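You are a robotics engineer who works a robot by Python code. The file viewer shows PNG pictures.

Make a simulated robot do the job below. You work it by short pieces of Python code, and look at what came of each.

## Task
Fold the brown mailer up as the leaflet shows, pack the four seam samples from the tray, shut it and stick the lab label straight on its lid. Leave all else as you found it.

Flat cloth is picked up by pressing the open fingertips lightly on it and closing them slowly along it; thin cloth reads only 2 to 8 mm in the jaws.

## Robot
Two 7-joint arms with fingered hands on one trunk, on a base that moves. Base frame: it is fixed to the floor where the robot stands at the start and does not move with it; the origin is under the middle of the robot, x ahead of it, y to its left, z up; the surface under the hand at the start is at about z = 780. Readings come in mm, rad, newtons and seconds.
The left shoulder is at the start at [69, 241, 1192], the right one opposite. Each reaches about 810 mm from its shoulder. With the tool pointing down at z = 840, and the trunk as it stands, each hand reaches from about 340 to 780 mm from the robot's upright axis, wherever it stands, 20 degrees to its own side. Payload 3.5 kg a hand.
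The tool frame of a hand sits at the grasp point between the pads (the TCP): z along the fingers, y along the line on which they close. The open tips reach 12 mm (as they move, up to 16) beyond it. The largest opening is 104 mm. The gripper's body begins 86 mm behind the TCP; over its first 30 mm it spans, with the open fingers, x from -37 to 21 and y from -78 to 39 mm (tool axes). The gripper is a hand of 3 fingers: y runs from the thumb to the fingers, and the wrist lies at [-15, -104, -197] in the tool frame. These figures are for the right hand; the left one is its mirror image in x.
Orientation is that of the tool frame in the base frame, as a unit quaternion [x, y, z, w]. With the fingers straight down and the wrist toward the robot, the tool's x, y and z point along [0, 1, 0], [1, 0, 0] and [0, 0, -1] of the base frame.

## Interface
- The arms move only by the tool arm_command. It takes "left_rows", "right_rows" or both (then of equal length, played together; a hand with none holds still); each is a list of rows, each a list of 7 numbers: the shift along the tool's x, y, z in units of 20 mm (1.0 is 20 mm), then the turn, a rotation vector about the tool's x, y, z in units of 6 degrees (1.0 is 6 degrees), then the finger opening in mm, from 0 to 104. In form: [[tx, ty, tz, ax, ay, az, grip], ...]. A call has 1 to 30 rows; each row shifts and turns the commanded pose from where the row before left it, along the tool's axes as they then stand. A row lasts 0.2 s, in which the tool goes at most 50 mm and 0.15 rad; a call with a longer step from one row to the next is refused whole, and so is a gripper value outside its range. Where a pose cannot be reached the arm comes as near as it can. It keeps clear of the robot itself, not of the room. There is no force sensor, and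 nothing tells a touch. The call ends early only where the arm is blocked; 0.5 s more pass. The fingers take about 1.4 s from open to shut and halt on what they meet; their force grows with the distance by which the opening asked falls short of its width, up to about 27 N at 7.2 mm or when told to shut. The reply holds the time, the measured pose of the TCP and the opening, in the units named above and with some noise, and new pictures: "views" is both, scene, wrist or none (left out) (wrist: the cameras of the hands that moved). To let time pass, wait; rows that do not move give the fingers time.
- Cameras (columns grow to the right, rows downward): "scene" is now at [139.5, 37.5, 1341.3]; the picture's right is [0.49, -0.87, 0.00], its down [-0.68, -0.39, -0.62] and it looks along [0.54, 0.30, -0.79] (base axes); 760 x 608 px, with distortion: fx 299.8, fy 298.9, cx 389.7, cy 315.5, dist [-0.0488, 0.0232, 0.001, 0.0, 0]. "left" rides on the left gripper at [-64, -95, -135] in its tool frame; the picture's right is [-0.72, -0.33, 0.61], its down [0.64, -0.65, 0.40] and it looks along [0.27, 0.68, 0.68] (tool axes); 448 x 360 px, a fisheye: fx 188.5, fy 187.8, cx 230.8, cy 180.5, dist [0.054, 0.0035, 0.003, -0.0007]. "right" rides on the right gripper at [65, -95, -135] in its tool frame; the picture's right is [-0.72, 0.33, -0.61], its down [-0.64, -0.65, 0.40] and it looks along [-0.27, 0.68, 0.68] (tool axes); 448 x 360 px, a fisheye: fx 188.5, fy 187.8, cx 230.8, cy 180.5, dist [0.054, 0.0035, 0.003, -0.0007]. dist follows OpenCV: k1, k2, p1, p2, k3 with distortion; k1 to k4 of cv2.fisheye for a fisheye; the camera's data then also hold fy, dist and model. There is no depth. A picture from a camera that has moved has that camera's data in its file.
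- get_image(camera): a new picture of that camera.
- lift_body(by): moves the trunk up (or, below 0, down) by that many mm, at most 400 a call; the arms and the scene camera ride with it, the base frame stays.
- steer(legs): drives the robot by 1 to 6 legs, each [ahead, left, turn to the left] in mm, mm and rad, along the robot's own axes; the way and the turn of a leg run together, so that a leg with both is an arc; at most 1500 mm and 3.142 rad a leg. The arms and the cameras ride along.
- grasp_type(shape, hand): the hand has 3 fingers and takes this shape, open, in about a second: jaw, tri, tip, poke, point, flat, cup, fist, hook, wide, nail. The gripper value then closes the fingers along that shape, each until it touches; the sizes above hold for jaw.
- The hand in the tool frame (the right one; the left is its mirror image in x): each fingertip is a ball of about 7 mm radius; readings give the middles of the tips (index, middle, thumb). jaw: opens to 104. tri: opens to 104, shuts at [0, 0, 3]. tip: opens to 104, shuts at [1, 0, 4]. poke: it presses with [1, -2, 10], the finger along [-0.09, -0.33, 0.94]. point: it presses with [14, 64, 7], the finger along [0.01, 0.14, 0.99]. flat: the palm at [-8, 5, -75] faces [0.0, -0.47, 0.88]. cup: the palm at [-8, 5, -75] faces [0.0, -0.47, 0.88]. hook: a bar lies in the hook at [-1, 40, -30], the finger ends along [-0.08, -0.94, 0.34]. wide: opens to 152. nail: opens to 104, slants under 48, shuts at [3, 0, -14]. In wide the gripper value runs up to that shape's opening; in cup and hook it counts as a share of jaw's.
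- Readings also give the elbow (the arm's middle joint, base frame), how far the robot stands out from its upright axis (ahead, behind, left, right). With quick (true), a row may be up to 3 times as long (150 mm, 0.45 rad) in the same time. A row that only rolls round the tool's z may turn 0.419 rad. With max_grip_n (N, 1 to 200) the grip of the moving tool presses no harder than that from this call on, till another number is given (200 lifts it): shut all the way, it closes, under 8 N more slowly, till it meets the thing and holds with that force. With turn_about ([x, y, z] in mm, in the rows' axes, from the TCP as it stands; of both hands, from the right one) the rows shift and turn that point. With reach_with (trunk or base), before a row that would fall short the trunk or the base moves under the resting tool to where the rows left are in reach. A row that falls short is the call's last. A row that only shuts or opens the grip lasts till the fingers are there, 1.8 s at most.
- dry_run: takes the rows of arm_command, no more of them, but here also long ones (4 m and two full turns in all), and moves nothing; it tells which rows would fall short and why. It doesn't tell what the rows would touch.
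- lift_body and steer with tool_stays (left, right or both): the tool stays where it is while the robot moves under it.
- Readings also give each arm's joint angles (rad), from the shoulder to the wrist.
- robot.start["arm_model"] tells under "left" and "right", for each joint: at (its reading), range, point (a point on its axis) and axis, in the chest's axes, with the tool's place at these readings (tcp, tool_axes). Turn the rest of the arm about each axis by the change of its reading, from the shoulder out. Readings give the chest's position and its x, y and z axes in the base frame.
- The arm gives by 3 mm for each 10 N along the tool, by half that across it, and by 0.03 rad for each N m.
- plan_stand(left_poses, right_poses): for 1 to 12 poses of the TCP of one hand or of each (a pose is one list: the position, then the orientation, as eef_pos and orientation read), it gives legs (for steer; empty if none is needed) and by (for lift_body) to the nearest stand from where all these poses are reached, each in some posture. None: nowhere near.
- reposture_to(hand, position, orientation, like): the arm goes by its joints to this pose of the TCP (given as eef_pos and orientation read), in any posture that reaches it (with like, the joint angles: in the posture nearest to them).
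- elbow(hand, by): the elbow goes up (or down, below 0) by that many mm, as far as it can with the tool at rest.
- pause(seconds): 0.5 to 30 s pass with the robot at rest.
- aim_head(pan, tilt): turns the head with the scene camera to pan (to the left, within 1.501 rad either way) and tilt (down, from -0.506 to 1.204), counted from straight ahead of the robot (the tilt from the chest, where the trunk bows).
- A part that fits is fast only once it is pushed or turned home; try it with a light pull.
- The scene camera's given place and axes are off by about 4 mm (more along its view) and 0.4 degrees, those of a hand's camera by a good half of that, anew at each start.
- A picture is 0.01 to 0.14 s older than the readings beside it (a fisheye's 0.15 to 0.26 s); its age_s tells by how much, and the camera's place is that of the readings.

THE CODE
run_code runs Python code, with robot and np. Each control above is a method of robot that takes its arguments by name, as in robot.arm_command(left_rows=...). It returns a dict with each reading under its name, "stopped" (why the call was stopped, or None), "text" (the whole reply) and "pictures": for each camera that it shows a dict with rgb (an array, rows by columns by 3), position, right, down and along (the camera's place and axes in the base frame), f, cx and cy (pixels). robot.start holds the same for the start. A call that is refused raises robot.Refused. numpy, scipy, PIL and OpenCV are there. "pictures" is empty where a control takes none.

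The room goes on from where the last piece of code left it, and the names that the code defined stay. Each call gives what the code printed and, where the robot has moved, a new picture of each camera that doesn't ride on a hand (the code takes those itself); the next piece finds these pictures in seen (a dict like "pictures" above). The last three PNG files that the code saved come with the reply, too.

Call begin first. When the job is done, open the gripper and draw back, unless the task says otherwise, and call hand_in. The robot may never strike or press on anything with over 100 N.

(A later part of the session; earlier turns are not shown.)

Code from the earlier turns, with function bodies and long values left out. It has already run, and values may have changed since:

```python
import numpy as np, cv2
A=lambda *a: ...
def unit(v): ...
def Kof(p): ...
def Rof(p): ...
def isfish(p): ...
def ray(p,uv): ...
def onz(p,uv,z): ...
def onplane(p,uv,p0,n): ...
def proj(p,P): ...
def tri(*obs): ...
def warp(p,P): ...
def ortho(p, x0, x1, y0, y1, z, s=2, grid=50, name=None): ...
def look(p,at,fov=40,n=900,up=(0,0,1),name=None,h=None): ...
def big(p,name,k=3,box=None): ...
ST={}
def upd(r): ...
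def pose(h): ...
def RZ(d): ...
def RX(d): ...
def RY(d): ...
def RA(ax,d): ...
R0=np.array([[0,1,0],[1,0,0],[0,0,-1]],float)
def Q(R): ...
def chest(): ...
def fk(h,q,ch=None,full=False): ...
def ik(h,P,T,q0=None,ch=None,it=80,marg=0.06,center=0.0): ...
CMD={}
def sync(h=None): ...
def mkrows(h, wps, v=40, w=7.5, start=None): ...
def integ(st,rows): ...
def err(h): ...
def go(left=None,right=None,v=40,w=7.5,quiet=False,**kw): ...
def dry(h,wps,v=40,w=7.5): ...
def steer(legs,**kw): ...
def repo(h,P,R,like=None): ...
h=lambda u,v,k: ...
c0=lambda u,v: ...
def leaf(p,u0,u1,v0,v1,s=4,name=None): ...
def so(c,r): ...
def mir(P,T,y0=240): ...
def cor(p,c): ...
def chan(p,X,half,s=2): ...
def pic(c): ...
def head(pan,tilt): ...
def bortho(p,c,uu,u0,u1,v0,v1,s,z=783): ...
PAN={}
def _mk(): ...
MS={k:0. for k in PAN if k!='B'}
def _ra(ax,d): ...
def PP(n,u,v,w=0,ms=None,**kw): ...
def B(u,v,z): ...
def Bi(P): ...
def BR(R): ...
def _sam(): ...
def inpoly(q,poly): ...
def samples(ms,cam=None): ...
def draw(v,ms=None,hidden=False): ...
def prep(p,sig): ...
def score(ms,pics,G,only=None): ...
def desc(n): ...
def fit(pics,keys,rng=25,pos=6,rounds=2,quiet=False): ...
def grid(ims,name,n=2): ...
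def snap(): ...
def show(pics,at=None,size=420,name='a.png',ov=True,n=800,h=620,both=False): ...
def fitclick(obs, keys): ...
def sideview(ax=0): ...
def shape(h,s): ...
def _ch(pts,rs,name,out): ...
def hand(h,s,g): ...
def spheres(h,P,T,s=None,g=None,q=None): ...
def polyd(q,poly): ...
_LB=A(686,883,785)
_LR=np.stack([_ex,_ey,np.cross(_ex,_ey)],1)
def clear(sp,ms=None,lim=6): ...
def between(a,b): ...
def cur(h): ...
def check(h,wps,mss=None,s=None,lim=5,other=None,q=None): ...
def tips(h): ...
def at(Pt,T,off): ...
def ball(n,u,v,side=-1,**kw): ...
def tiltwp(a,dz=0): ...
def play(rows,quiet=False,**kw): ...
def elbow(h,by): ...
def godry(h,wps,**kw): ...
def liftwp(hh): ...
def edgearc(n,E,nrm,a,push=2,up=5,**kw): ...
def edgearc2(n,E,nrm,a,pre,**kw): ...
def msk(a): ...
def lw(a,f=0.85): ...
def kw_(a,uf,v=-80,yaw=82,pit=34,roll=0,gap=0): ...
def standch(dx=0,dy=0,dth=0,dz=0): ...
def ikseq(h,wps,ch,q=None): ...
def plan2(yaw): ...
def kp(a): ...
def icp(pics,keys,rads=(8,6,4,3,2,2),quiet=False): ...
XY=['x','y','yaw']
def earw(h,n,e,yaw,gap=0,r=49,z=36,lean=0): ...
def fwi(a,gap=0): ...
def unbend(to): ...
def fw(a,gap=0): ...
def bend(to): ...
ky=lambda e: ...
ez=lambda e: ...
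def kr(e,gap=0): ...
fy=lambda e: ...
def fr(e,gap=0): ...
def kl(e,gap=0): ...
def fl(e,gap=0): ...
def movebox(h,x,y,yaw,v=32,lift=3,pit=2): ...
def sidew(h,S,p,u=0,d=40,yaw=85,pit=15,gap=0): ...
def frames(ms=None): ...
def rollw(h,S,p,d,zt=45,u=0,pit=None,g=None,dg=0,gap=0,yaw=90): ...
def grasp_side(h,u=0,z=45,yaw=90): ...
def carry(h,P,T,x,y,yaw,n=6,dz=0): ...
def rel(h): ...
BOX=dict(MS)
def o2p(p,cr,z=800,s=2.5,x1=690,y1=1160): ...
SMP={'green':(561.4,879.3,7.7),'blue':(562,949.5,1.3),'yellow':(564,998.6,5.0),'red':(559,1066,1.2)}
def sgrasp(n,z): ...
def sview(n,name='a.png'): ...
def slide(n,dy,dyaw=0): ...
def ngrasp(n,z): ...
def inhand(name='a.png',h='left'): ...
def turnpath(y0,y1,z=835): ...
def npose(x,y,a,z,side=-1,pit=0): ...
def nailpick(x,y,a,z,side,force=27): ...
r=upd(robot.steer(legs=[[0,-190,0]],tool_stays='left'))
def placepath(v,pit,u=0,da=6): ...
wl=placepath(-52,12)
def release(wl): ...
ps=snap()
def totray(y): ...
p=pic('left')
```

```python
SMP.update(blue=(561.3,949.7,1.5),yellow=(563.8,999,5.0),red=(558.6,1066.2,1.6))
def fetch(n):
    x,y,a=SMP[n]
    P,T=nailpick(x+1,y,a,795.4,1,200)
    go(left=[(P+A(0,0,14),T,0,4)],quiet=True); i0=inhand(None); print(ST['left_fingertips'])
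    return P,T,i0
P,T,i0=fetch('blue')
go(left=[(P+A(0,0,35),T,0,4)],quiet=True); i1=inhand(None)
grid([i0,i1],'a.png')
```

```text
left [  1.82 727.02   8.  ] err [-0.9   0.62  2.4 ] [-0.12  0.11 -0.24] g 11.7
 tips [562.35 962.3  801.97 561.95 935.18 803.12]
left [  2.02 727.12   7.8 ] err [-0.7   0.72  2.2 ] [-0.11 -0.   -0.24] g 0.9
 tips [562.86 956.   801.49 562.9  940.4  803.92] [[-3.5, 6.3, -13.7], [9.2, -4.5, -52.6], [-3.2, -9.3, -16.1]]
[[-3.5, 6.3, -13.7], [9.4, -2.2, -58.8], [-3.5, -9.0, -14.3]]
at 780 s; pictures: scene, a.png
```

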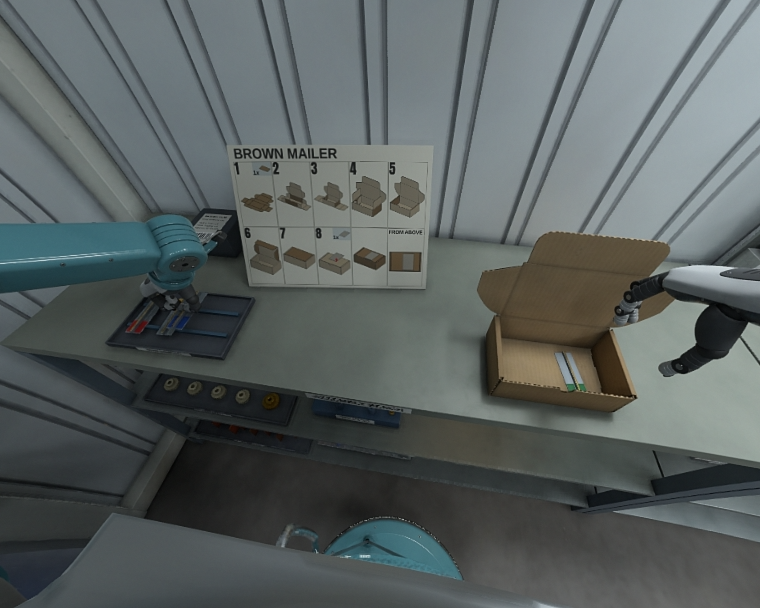

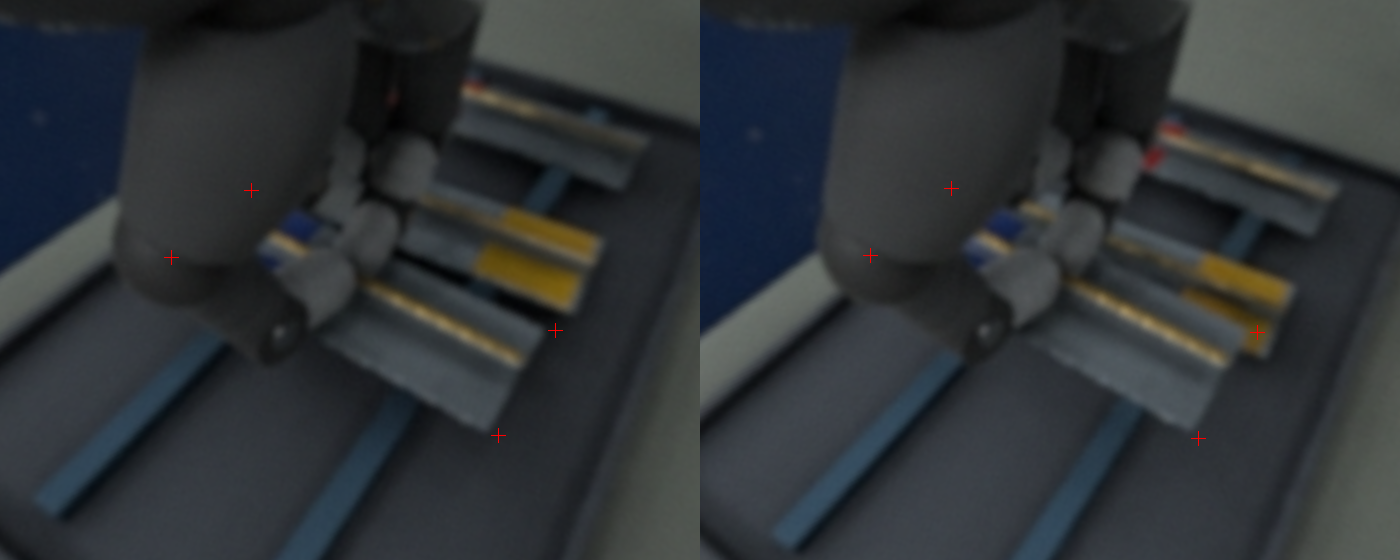

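```python
def across():
    P,T=CMD['left']
    wl=[(A(555,830,820),RZ(90)@R0)]+[(A(545,830-230*t,815),RZ(90-174*t)@R0) for t in np.linspace(0,1,7)[1:]]
    godry('left',wl,v=25,w=6); i0=inhand(None)
    r=upd(robot.steer(legs=[[0,263-ST['robot x, y, heading'][1],0]],tool_stays='left')); print(r['stopped'],ST['robot x, y, heading'],pose('left')[0]); sync()
    ps=snap(); icp(ps,XY,rads=(5,3,2))
    grid([i0,inhand(None)],'a.png'); print(ST['left_fingertips'])
across()
```

```text
left [-13.87 376.56  33.6 ] err [-0.6 -1.  -1.4] [ 0.11  0.12 -0.27] g 0.2
None [82.2, 260.0, 0.0] [546.  596.1 814.6]
{'x': 559.8, 'y': 222.0, 'yaw': 0.2}
[[-4.2, 4.8, -13.9], [9.4, -2.2, -58.8], [-1.9, -9.2, -15.0]]
at 794 s; pictures: scene, a.png
```

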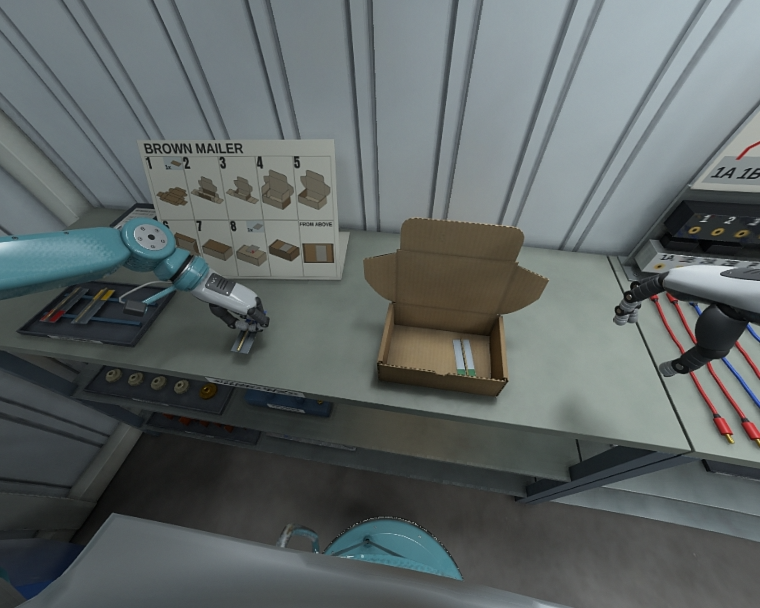

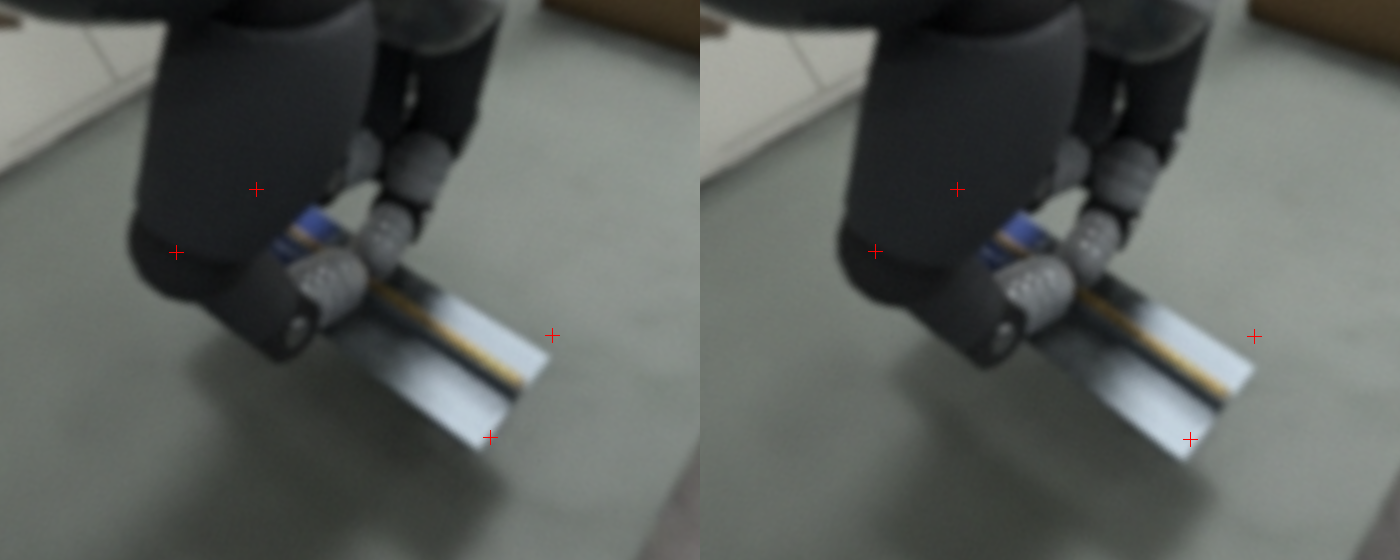

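```python
wl=placepath(-12,0,u=2)
go(left=wl,v=28,w=6); print(Bi(tips('left'))[[0,2]]); i0=inhand(None)
release(wl)
ps=snap(); icp(ps,XY,rads=(5,3,2)); show(ps[:2],at=B(0,-10,20),size=280,name='b.png',ov=False)
totray(1010)
P,T,i1=fetch('yellow')
go(left=[(P+A(0,0,35),T,0,4)],quiet=True)
grid([i0,i1],'a.png')
```

```text
left [  2.7  -10.19   3.1 ] err [-1.59  1.56  1.7 ] [-0.11 -0.12  0.19] g 0.2
[[ -0.81 -15.17  18.7 ]
 [ -3.12  -0.34  16.87]]
{'x': 559.8, 'y': 221.8, 'yaw': 0.2}
steer None [84.8, 453.9, -0.001]
left [-47.86 789.42  91.2 ] err [-1.1  1.   1.2] [-0.35 -0.11  0.17] g 11.6
left [  8.   777.81   7.2 ] err [-0.72  0.6   1.6 ] [-0.12  0.22  0.27] g 12.6
 tips [ 566.18 1012.51  800.77  569.68  986.52  801.51]
left [  8.2  777.61   7.5 ] err [-0.52  0.4   1.9 ] [-0.23  0.1   0.04] g 0.5
 tips [ 568.53 1005.29  801.37  568.06  990.09  803.23] [[-4.0, 5.5, -13.9], [8.5, -3.2, -57.0], [-2.2, -9.6, -15.7]]
[[-4.0, 5.5, -13.9], [7.6, -2.9, -57.5], [-1.9, -8.8, -15.2]]
at 820 s; pictures: scene, b.png, a.png
```

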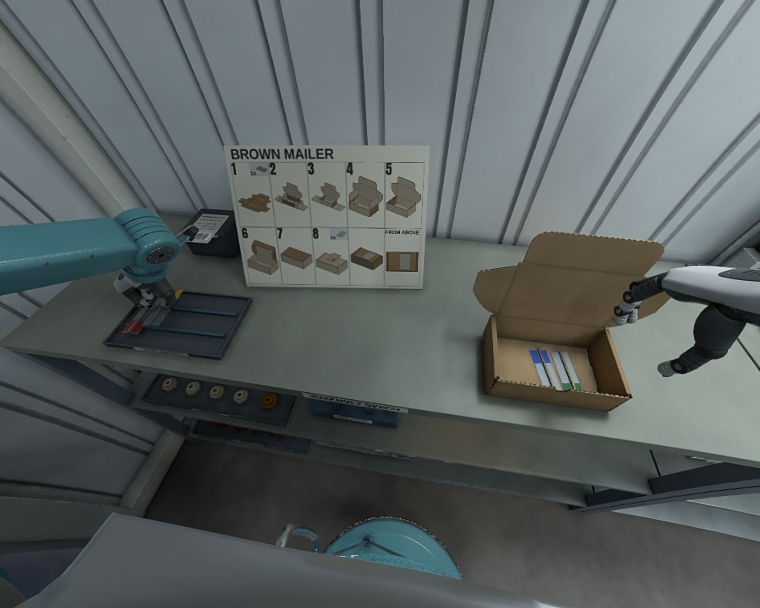

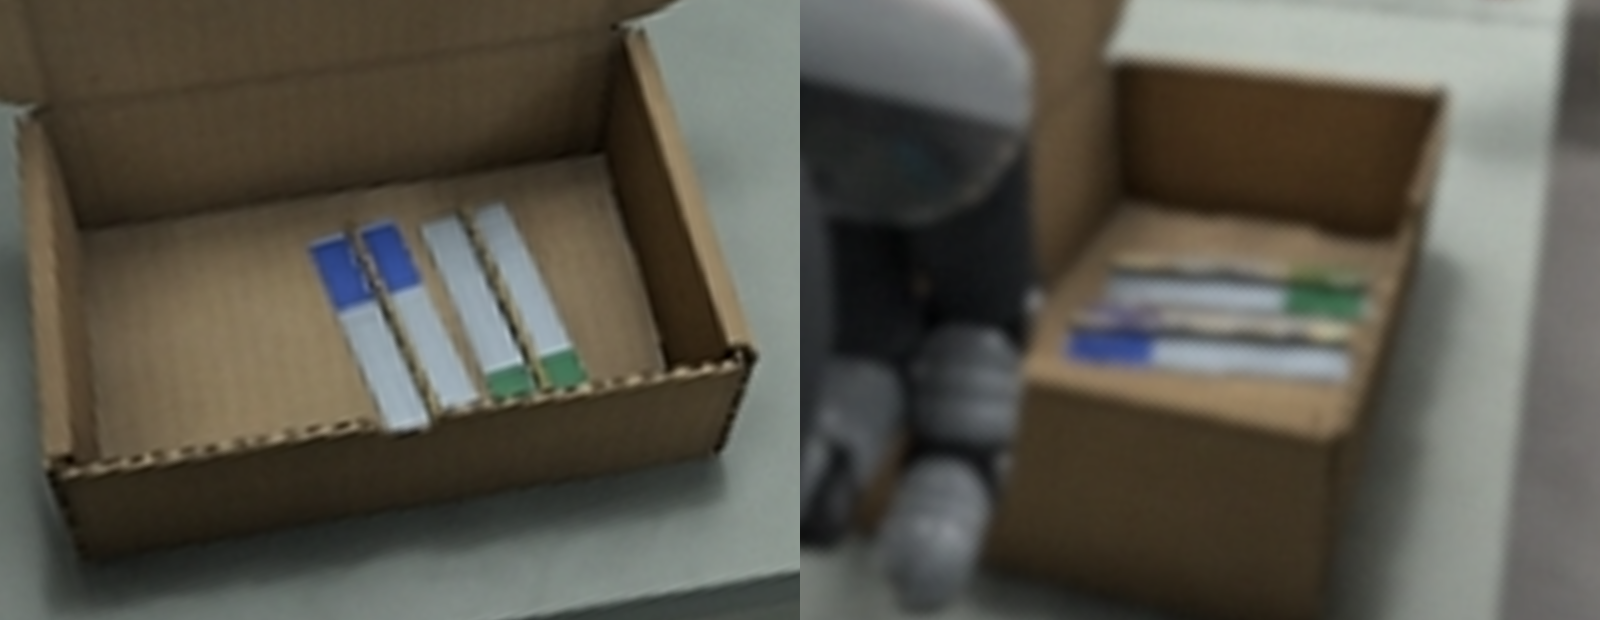

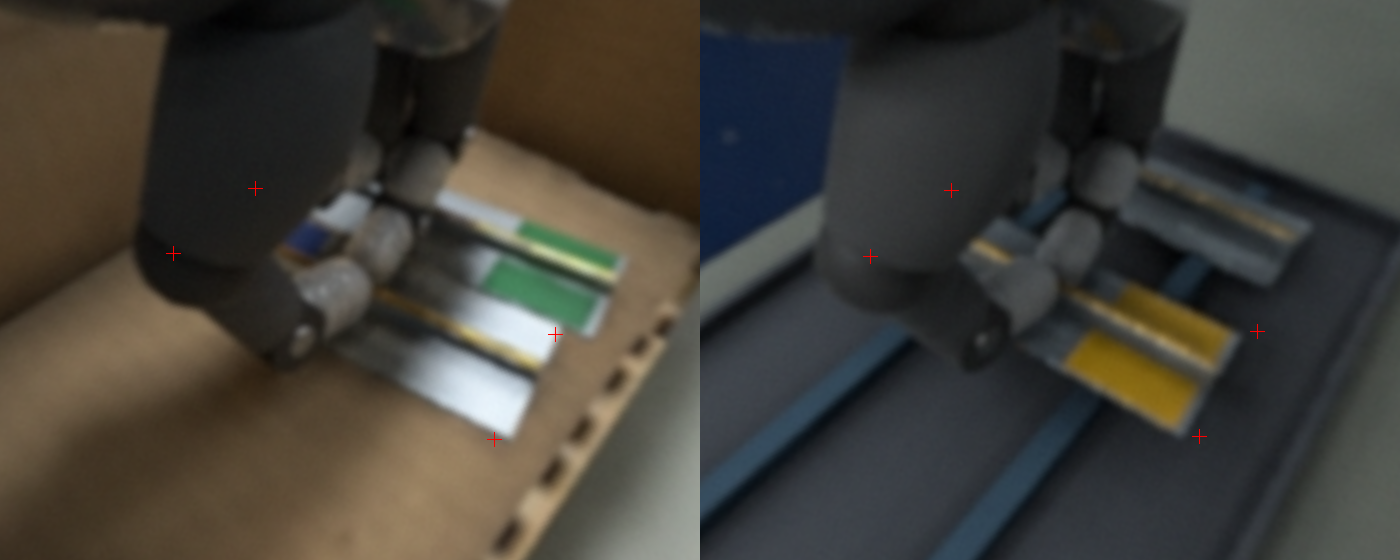

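```python
across()
```

```text
left [-13.35 378.09  35.  ] err [ 0.  -0.2  0. ] [-0.11 -0.12 -0.04] g 0.0
None [78.9, 267.4, -0.004] [545.8 600.4 814.5]
{'x': 559.7, 'y': 222.5, 'yaw': 0.2}
[[-4.0, 5.5, -13.9], [7.8, -2.1, -60.0], [-3.6, -9.0, -14.8]]
at 835 s; pictures: scene, a.png
```

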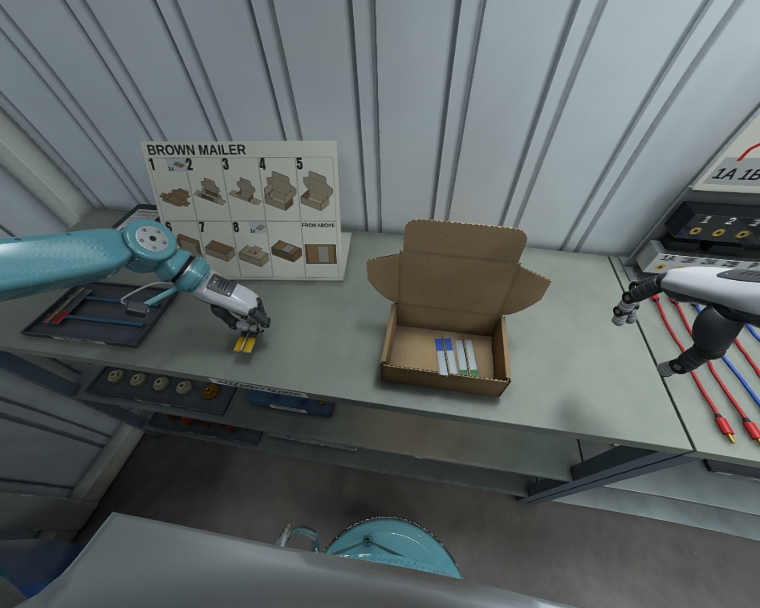

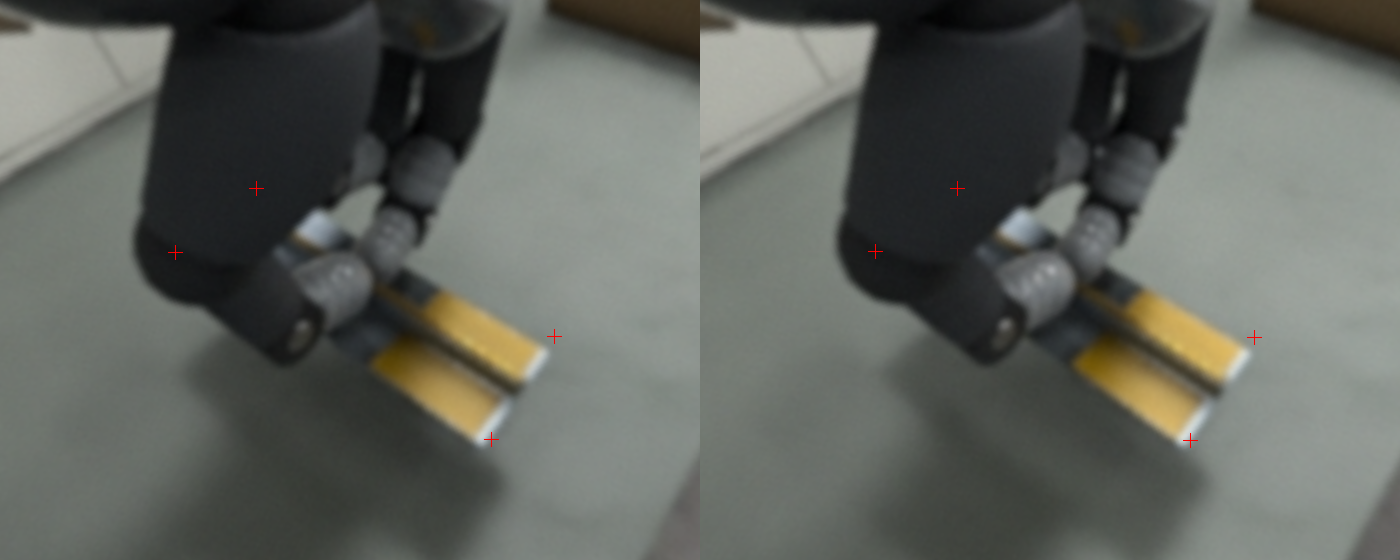

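```python
wl=placepath(28,0,u=1)
go(left=wl,v=28,w=6); print(Bi(tips('left'))[[0,2]])
P,T=wl[-1][:2]; d=RZ(6)@A(0,-10,0)
go(left=[(P-A(0,0,3),T,0,2),(P-A(0,0,3)+d,T,0,4)])
i0=inhand(None)
wl=placepath(18,0,u=2)
release(wl)
ps=snap(); icp(ps,XY,rads=(5,3,2)); show(ps[:2],at=B(0,-10,20),size=280,name='b.png',ov=False)
totray(1050)
P,T,i1=fetch('red')
go(left=[(P+A(0,0,35),T,0,4)],quiet=True)
grid([i0,i1],'a.png')
```

```text
left [ 1.19 27.91  0.7 ] err [-2.09 -0.34 -0.7 ] [-0.11 -0.12 -0.2 ] g 0.0
[[-2.39 22.35 15.  ]
 [-3.33 36.52 15.47]]
left [ 2.67 19.1  -0.2 ] err [-1.64  0.8   1.4 ] [-0.11 -0.01 -0.2 ] g 0.0
{'x': 559.6, 'y': 222.3, 'yaw': 0.2}
steer None [87.2, 464.0, -0.003]
left [-44.86 828.71  92.1 ] err [2.2 0.9 2.1] [-0.23 -0.11  0.05] g 11.1
left [  0.68 842.17   8.1 ] err [ 1.4  -0.17  2.5 ] [0.11 0.   0.  ] g 11.7
 tips [ 560.12 1078.25  800.93  560.99 1050.66  803.57]
left [  0.78 842.27   8.4 ] err [ 1.5  -0.07  2.8 ] [ 0.11  0.   -0.11] g 0.1
 tips [ 561.93 1071.08  800.81  559.84 1055.22  804.08] [[-4.3, 6.4, -12.4], [8.2, -2.7, -56.5], [-1.8, -9.4, -15.7]]
[[-4.3, 6.4, -12.4], [7.9, -2.4, -58.6], [-1.8, -9.4, -15.7]]
at 862 s; pictures: scene, b.png, a.png
```

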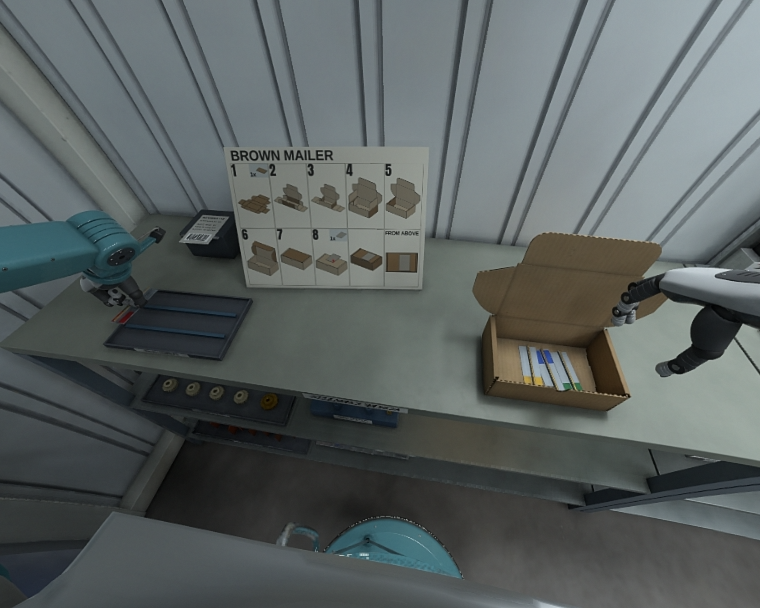

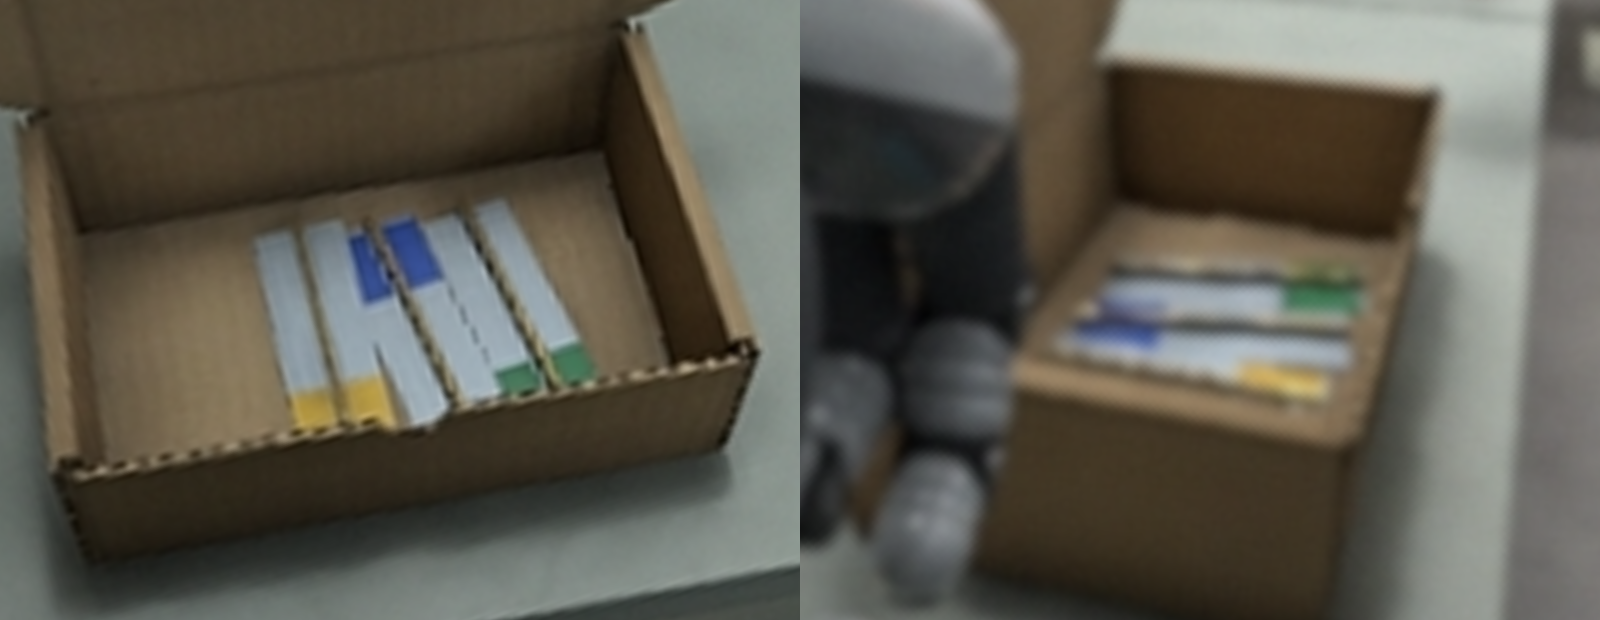

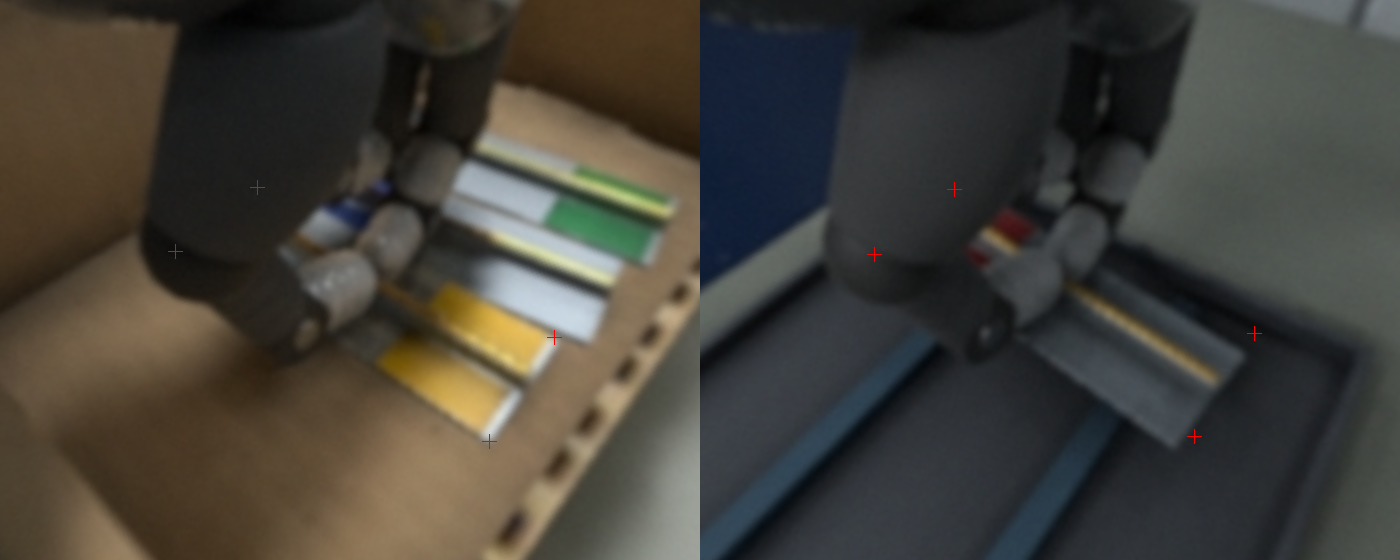

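```python
across()
wl=placepath(54,-12,u=2,da=3); check('left',wl+[(wl[-1][0],None,9)],lim=6)
```

```text
left [-13.04 377.21  36.8 ] err [ 0.4 -0.5  1.8] [-0.12  0.11 -0.27] g 0.1
None [84.2, 258.2, -0.002] [546.4 598.8 815.5]
{'x': 559.0, 'y': 222.1, 'yaw': 0.2}
[[-3.4, 4.8, -14.7], [7.9, -2.4, -58.6], [-3.7, -9.3, -14.1]]
0  {} (374.8, 'index', 'itip')
1  {} (357.2, 'index', 'itip')
2  {} (209.2, 'index', 'itip')
3  {} (214.0, 'palm', 'itip')
4  {} (243.9, 'palm', 'itip')
5  {'itip-B': 3.7, 'index-B': 5.6} (249.2, 'palm', 'itip')
6  {'itip-B': 2.8, 'index-B': 4.7, 'ttip-IL': 5.5, 'thumb-IL': 5.4, 'itip-table': 6.0} (249.2, 'palm', 'itip')
at 876 s; pictures: scene, a.png
```

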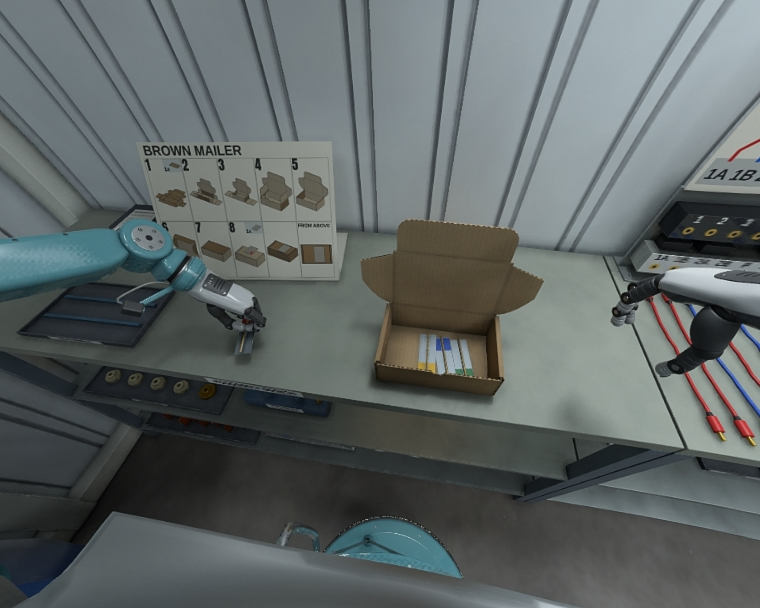

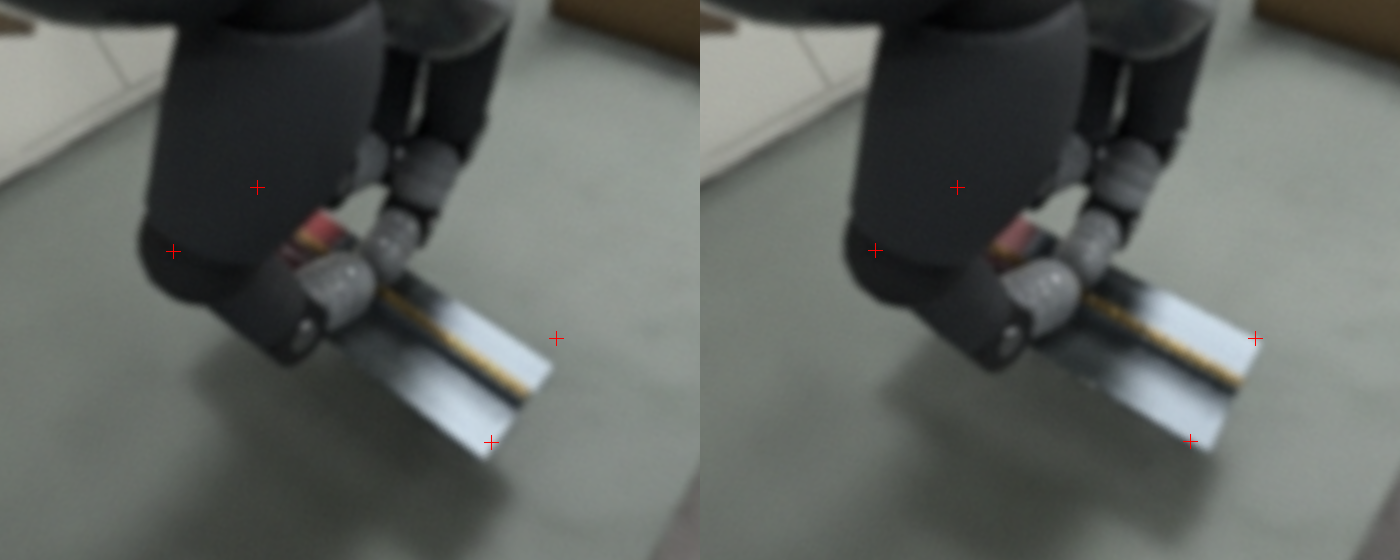

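```python
wl=placepath(56,-12,u=3,da=2)
wl[-1]=(wl[-1][0]+A(0,0,2),)+wl[-1][1:]
go(left=wl,v=28,w=6); print(Bi(tips('left'))[[0,2]])
release(wl)
r=steer([[-60,222-ST['robot x, y, heading'][1],0]]); sync(); head(0,0.9)
ps=snap(); icp(ps,XY+['D','T','WL','WR'],rads=(5,3,2)); show(ps[:2],at=B(0,0,20),size=280,name='a.png',ov=False)
```

```text
left [ 3.91 55.97  9.5 ] err [-1.33 -1.63  5.94] [-0.75 -0.25  0.09] g 0.1
[[-0.26 50.88 22.98]
 [ 0.74 58.89 26.  ]]
steer None [23.2, 219.5, 0.0]
{'x': 559.2, 'y': 222.6, 'yaw': 0.2, 'D': -0.2, 'T': -4.3, 'WL': -5.3, 'WR': -1.1}
at 889 s; pictures: scene, a.png
```

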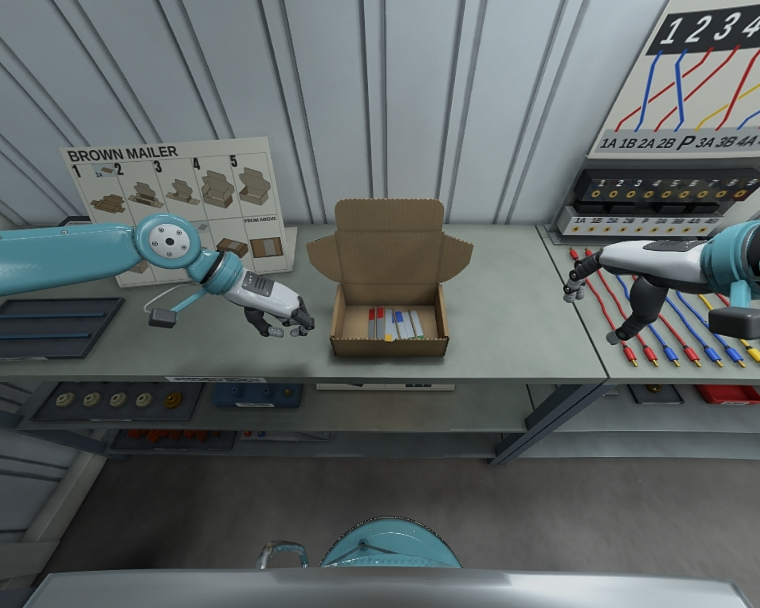

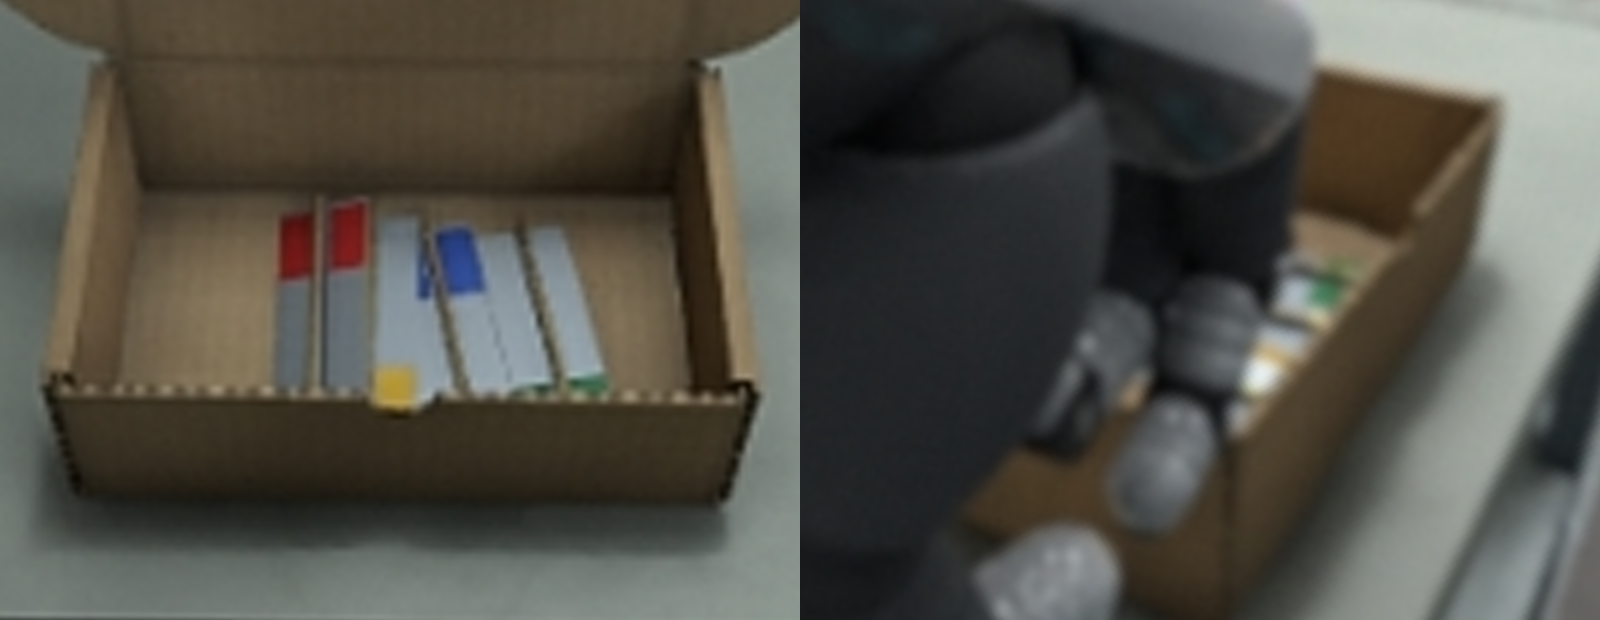

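```python
P,T=CMD['left']; go(left=[(P+A(-10,70,30),T,30)],quiet=True)
shape('right','poke')
TR=BR(RZ(80)@R0)
wl=[(B(-60,-140,190),RZ(50)@R0),(B(-25,45,115),TR)]
check('right',wl,lim=20); godry('right',wl)
ps=snap(); print(ST['right_fingertips'])
x,y=MS['x'],MS['y']
grid([ortho(p,x-80,x+80,y-110,y+110,786,s=3.6,grid=20) for p in (ps[0],ps[2])],'a.png')
look(ps[2],B(0,30,5),45,1000,h=700,name='b.png');
```

```text
right poke 0.1 [[2.4, 6.2, 5.1], [-8.4, -3.3, -40.8], [9.5, 0.2, -38.5]]
0  {} (306.4, 'index', 'index')
1  {} (118.8, 'index', 'index')
right [-26.04  45.42 113.9 ] err [-1.04  0.42 -1.1 ] [-0.22  0.13 -0.16] g 0.1
[[2.9, 0.1, 2.9], [-9.7, -2.6, -46.3], [5.6, -4.7, -41.0]]
at 895 s; pictures: scene, a.png, b.png
```

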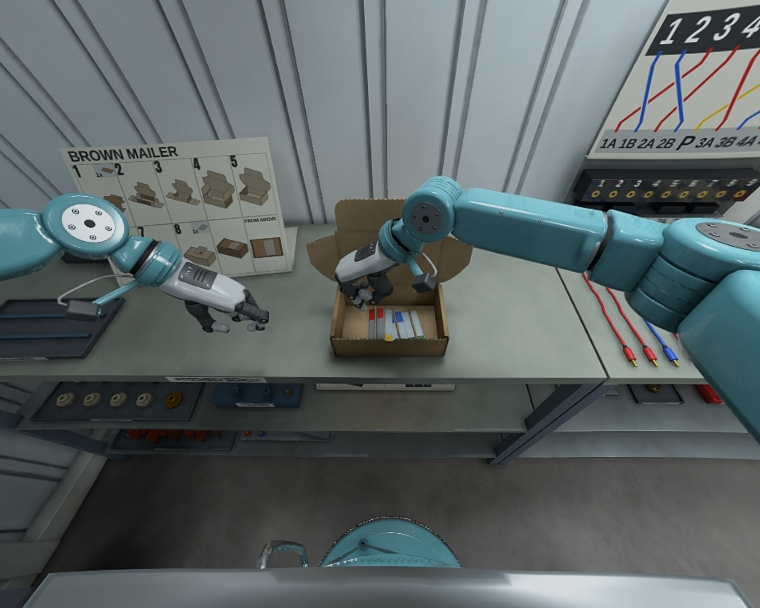

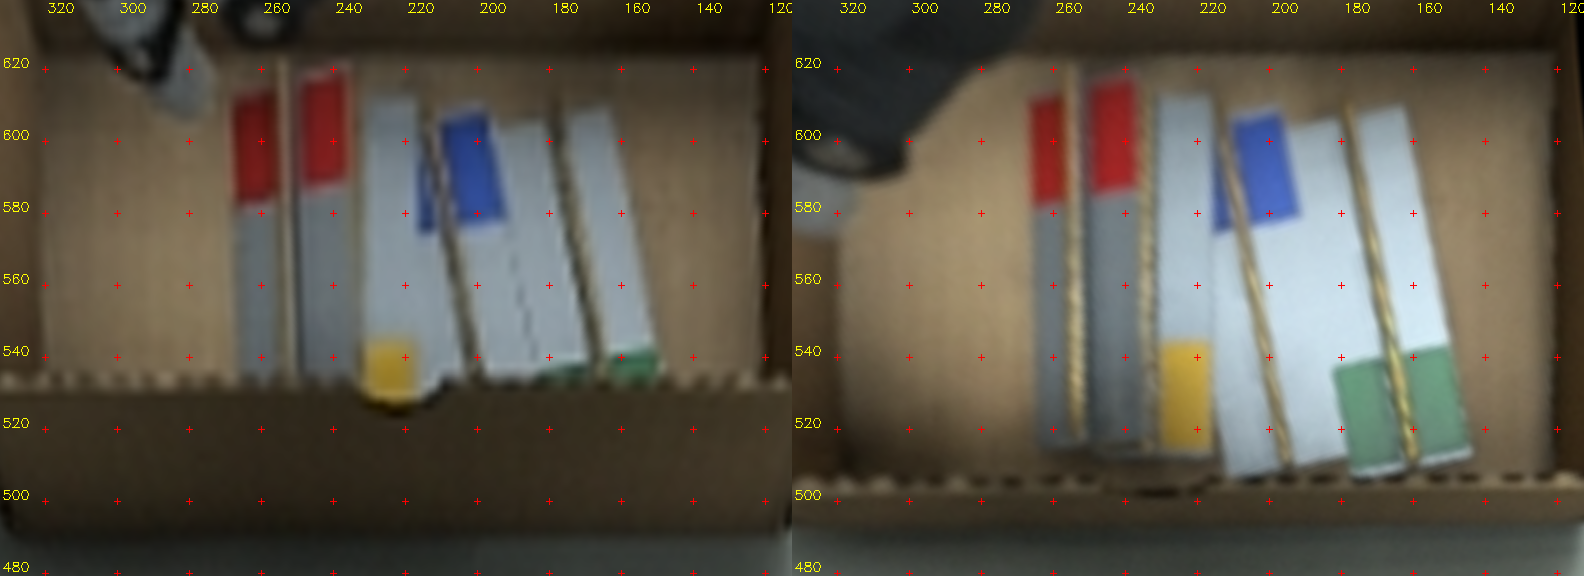

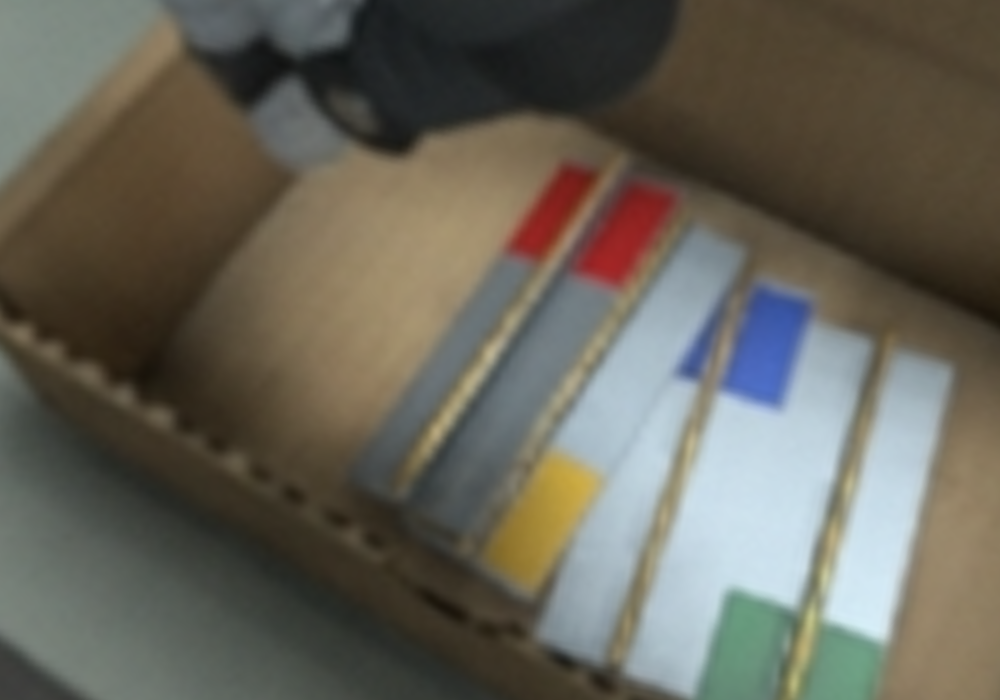

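```python
PK=A(2.9,0.1,2.9)
wl=[(at(B(0,20,z),TR,PK),TR) for z in (60,28)]+[(at(B(0,v,z),TR,PK),TR,None,3) for v,z in((20,16),(27,13),(44,11),(40,30))]+[(at(B(-10,30,110),TR,PK),TR)]
check('right',wl,lim=6); go(right=wl,v=25)
ps=snap()
grid([ortho(p,x-80,x+80,y-110,y+110,786,s=3.6,grid=20) for p in (ps[0],ps[2])],'a.png')
icp(ps,XY+['D','T','WL','WR','F','K'],rads=(4,3,2))
```

```text
0  {} (152.0, 'palm', 'index')
1  {} (158.1, 'palm', 'index')
2  {'itip-B': 4.4} (161.8, 'palm', 'index')
3  {'itip-B': 1.4, 'itip-table': 4.6} (157.3, 'palm', 'index')
4  {'itip-B': -0.6, 'itip-table': 2.6} (145.0, 'palm', 'index')
5  {} (141.4, 'palm', 'index')
6  {} (140.2, 'index', 'index')
right [ -5.69  28.46 112.2 ] err [ 1.47 -0.93 -0.7 ] [-0.1   0.12 -0.05] g 0.1
{'x': 559.2, 'y': 221.5, 'yaw': 0.2, 'D': -2.0, 'T': -0.3, 'WL': -3.8, 'WR': -1.7, 'F': 87.5, 'K': 88.9}
at 900 s; pictures: scene, a.png
```

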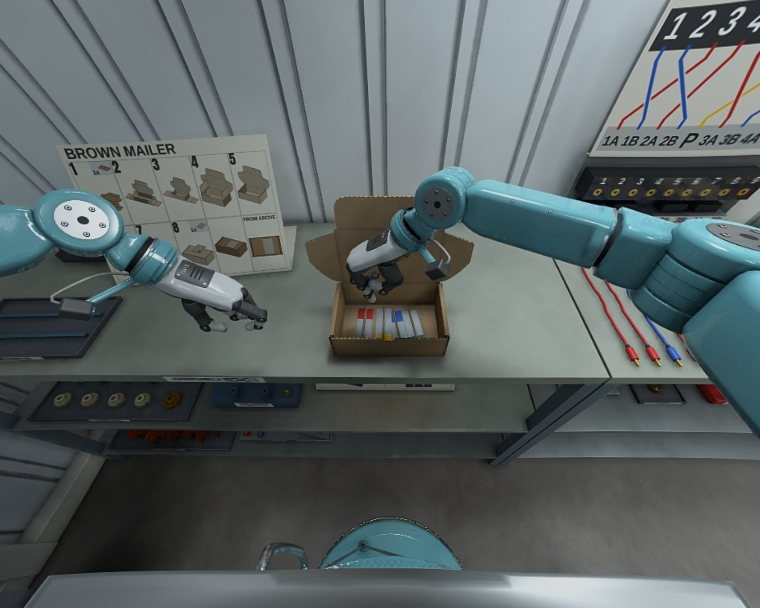

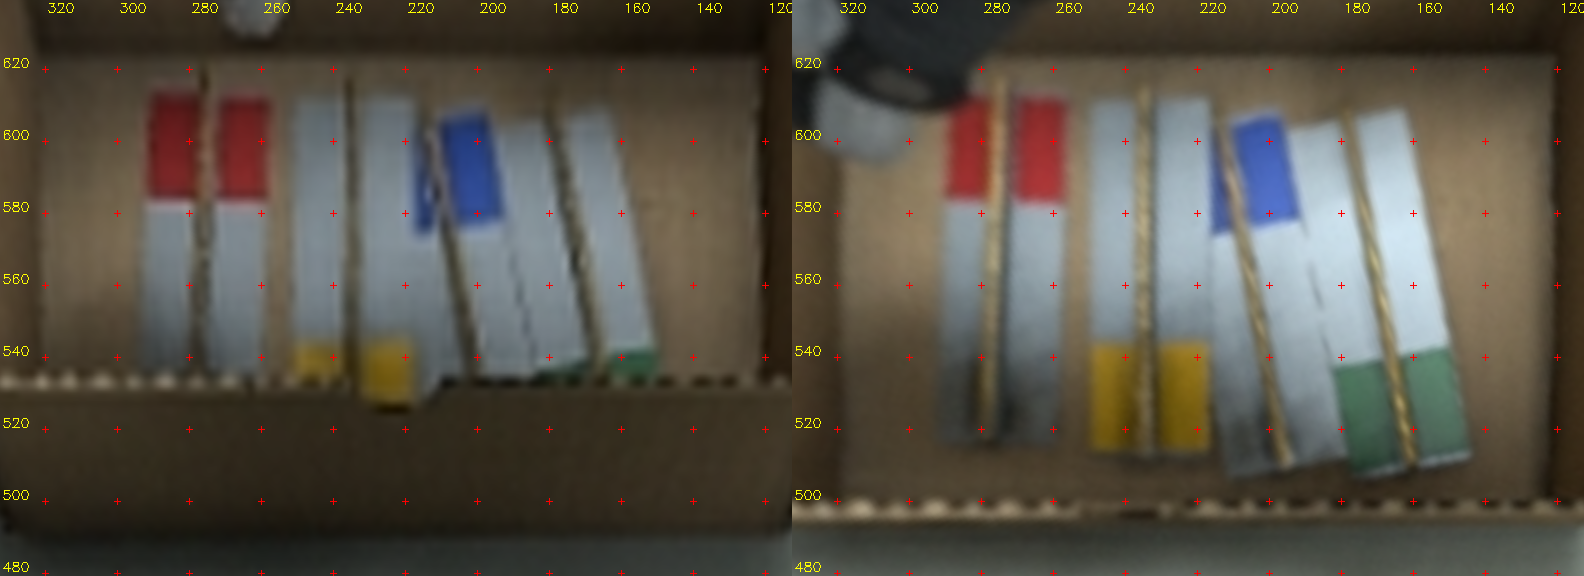

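```python
MS.update(F=88,K=89,D=-1,T=0,WL=0,WR=0)
go(right=[(B(-90,-150,190),RZ(45)@R0)],quiet=True)
shape('right','point'); shape('left','point')
upd(robot.pause(seconds=1)); print(ST['left_fingertips'],ST['right_fingertips'])
def mclear(h,P,T,q,mss,skip=('itip',),s=None,g=None):
    C,r,n=spheres(h,P,T,s,g,q); k=~np.isin(n,skip); C,r=C[k],r[k]; m=1e9
    for ms in mss:
        for name,(R,o) in frames({**MS,**ms}).items():
            if name in('FL','FR','KL','KR'): continue
            m=min(m,(polyd((C-o)@R,PAN[name]['poly'])-r-1.5).min())
    m=min(m,(np.hypot(np.maximum(448-C[:,0],0),np.maximum(C[:,2]-780,0))-r).min())
    m=min(m,(polyd((C-_LB)@_LR,A([[0,0,0],[421,0,0],[421,310,0],[0,310,0]]))-r-8).min())
    return m
def HT(h,yaw,pit,roll=0):
    s=-1 if h=='left' else 1
    return BR(RZ(s*yaw)@RY(-pit)@R0@RZ(s*roll))
def tipo(h): return A(14 if h=='right' else -14,64.5,-1)
res=[]
for v in (30,):
  c=PP('D',135.2+116,v,8.3)
  for yaw in (30,50,65):
    for pit in (70,90,105):
        for roll in (-90,-45,0,45,90):
            T=HT('left',yaw,pit,roll); P=at(c,T,tipo('left')); q,e1,e2=ik('left',P,T,it=60)
            if e1>2 or e2>1: continue
            res.append((round(mclear('left',P,T,q,[dict(T=t) for t in (0,90,105)],skip=()),1),round(mclear('left',P,T,q,[dict(T=t) for t in (0,90,105)]),1),v,yaw,pit,roll,q))
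for r in sorted(res,key=lambda r:-r[0]-0.2*r[1])[:14]: print(r)
```

```text
right point 0.1 [[13.0, 59.2, 2.0], [-9.5, -7.2, -52.0], [18.7, 34.6, -26.8]]
left point 0.1 [[-13.8, 64.2, -0.7], [9.6, -8.4, -52.9], [-18.0, 34.4, -27.9]]
[[-14.5, 63.3, 0.2], [9.7, -6.3, -57.7], [-17.1, 31.5, -27.0]] [[13.8, 62.7, -0.2], [-9.9, -7.0, -56.5], [17.5, 30.8, -26.7]]
(np.float64(-4.2), np.float64(-4.2), 30, 30, 90, -45, array([ 0.6 ,  0.28, -0.4 ,  1.24,  2.59, -0.85, -2.92]))
(np.float64(-4.6), np.float64(-4.6), 30, 65, 70, 0, array([ 0.78,  0.42, -0.72,  1.12,  2.79, -0.86, -2.03]))
(np.float64(-5.4), np.float64(-5.4), 30, 65, 105, 90, array([ 0.22,  0.08, -0.46,  1.79,  2.68,  0.02, -0.86]))
(np.float64(-5.6), np.float64(-5.6), 30, 50, 105, 90, array([ 0.08, -0.34, -0.29,  1.74,  2.8 , -0.05, -1.43]))
(np.float64(-6.0), np.float64(-6.0), 30, 50, 70, 0, array([ 0.56,  0.42, -0.59,  1.44,  2.79, -0.5 , -2.19]))
(np.float64(-6.4), np.float64(-6.4), 30, 65, 90, 45, array([ 0.36,  0.1 , -0.39,  1.4 ,  2.8 , -0.54, -1.68]))
(np.float64(-6.7), np.float64(-6.7), 30, 65, 90, 90, array([ 0.47,  0.43, -0.8 ,  1.97,  2.62,  0.5 , -0.57]))
(np.float64(-6.9), np.float64(-6.9), 30, 50, 90, 90, array([ 0.38,  0.18, -0.79,  1.93,  2.3 ,  0.73, -0.57]))
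(np.float64(-8.0), np.float64(-8.0), 30, 30, 70, 0, array([ 0.64,  0.56, -1.02,  1.68,  1.45,  0.53, -0.8 ]))
(np.float64(-8.7), np.float64(-8.7), 30, 50, 90, -90, array([ 1.  ,  0.07,  0.07,  0.93,  1.57, -1.61, -2.94]))
(np.float64(-9.0), np.float64(-9.0), 30, 30, 70, 90, array([ 1.08,  0.16, -1.42,  1.84,  2.76,  1.77, -0.35]))
(np.float64(-9.2), np.float64(-9.2), 30, 30, 70, -45, array([ 0.67,  0.56, -0.63,  1.57,  2.36, -0.43, -2.32]))
(np.float64(-9.2), np.float64(-9.2), 30, 30, 90, 90, array([ 0.44, -0.07, -0.88,  1.7 ,  1.93,  1.09, -0.39]))
(np.float64(-9.6), np.float64(-9.6), 30, 50, 70, -90, array([ 1.42,  0.49, -1.23,  0.94,  2.51, -1.15, -2.82]))
at 906 s; pictures: scene
```

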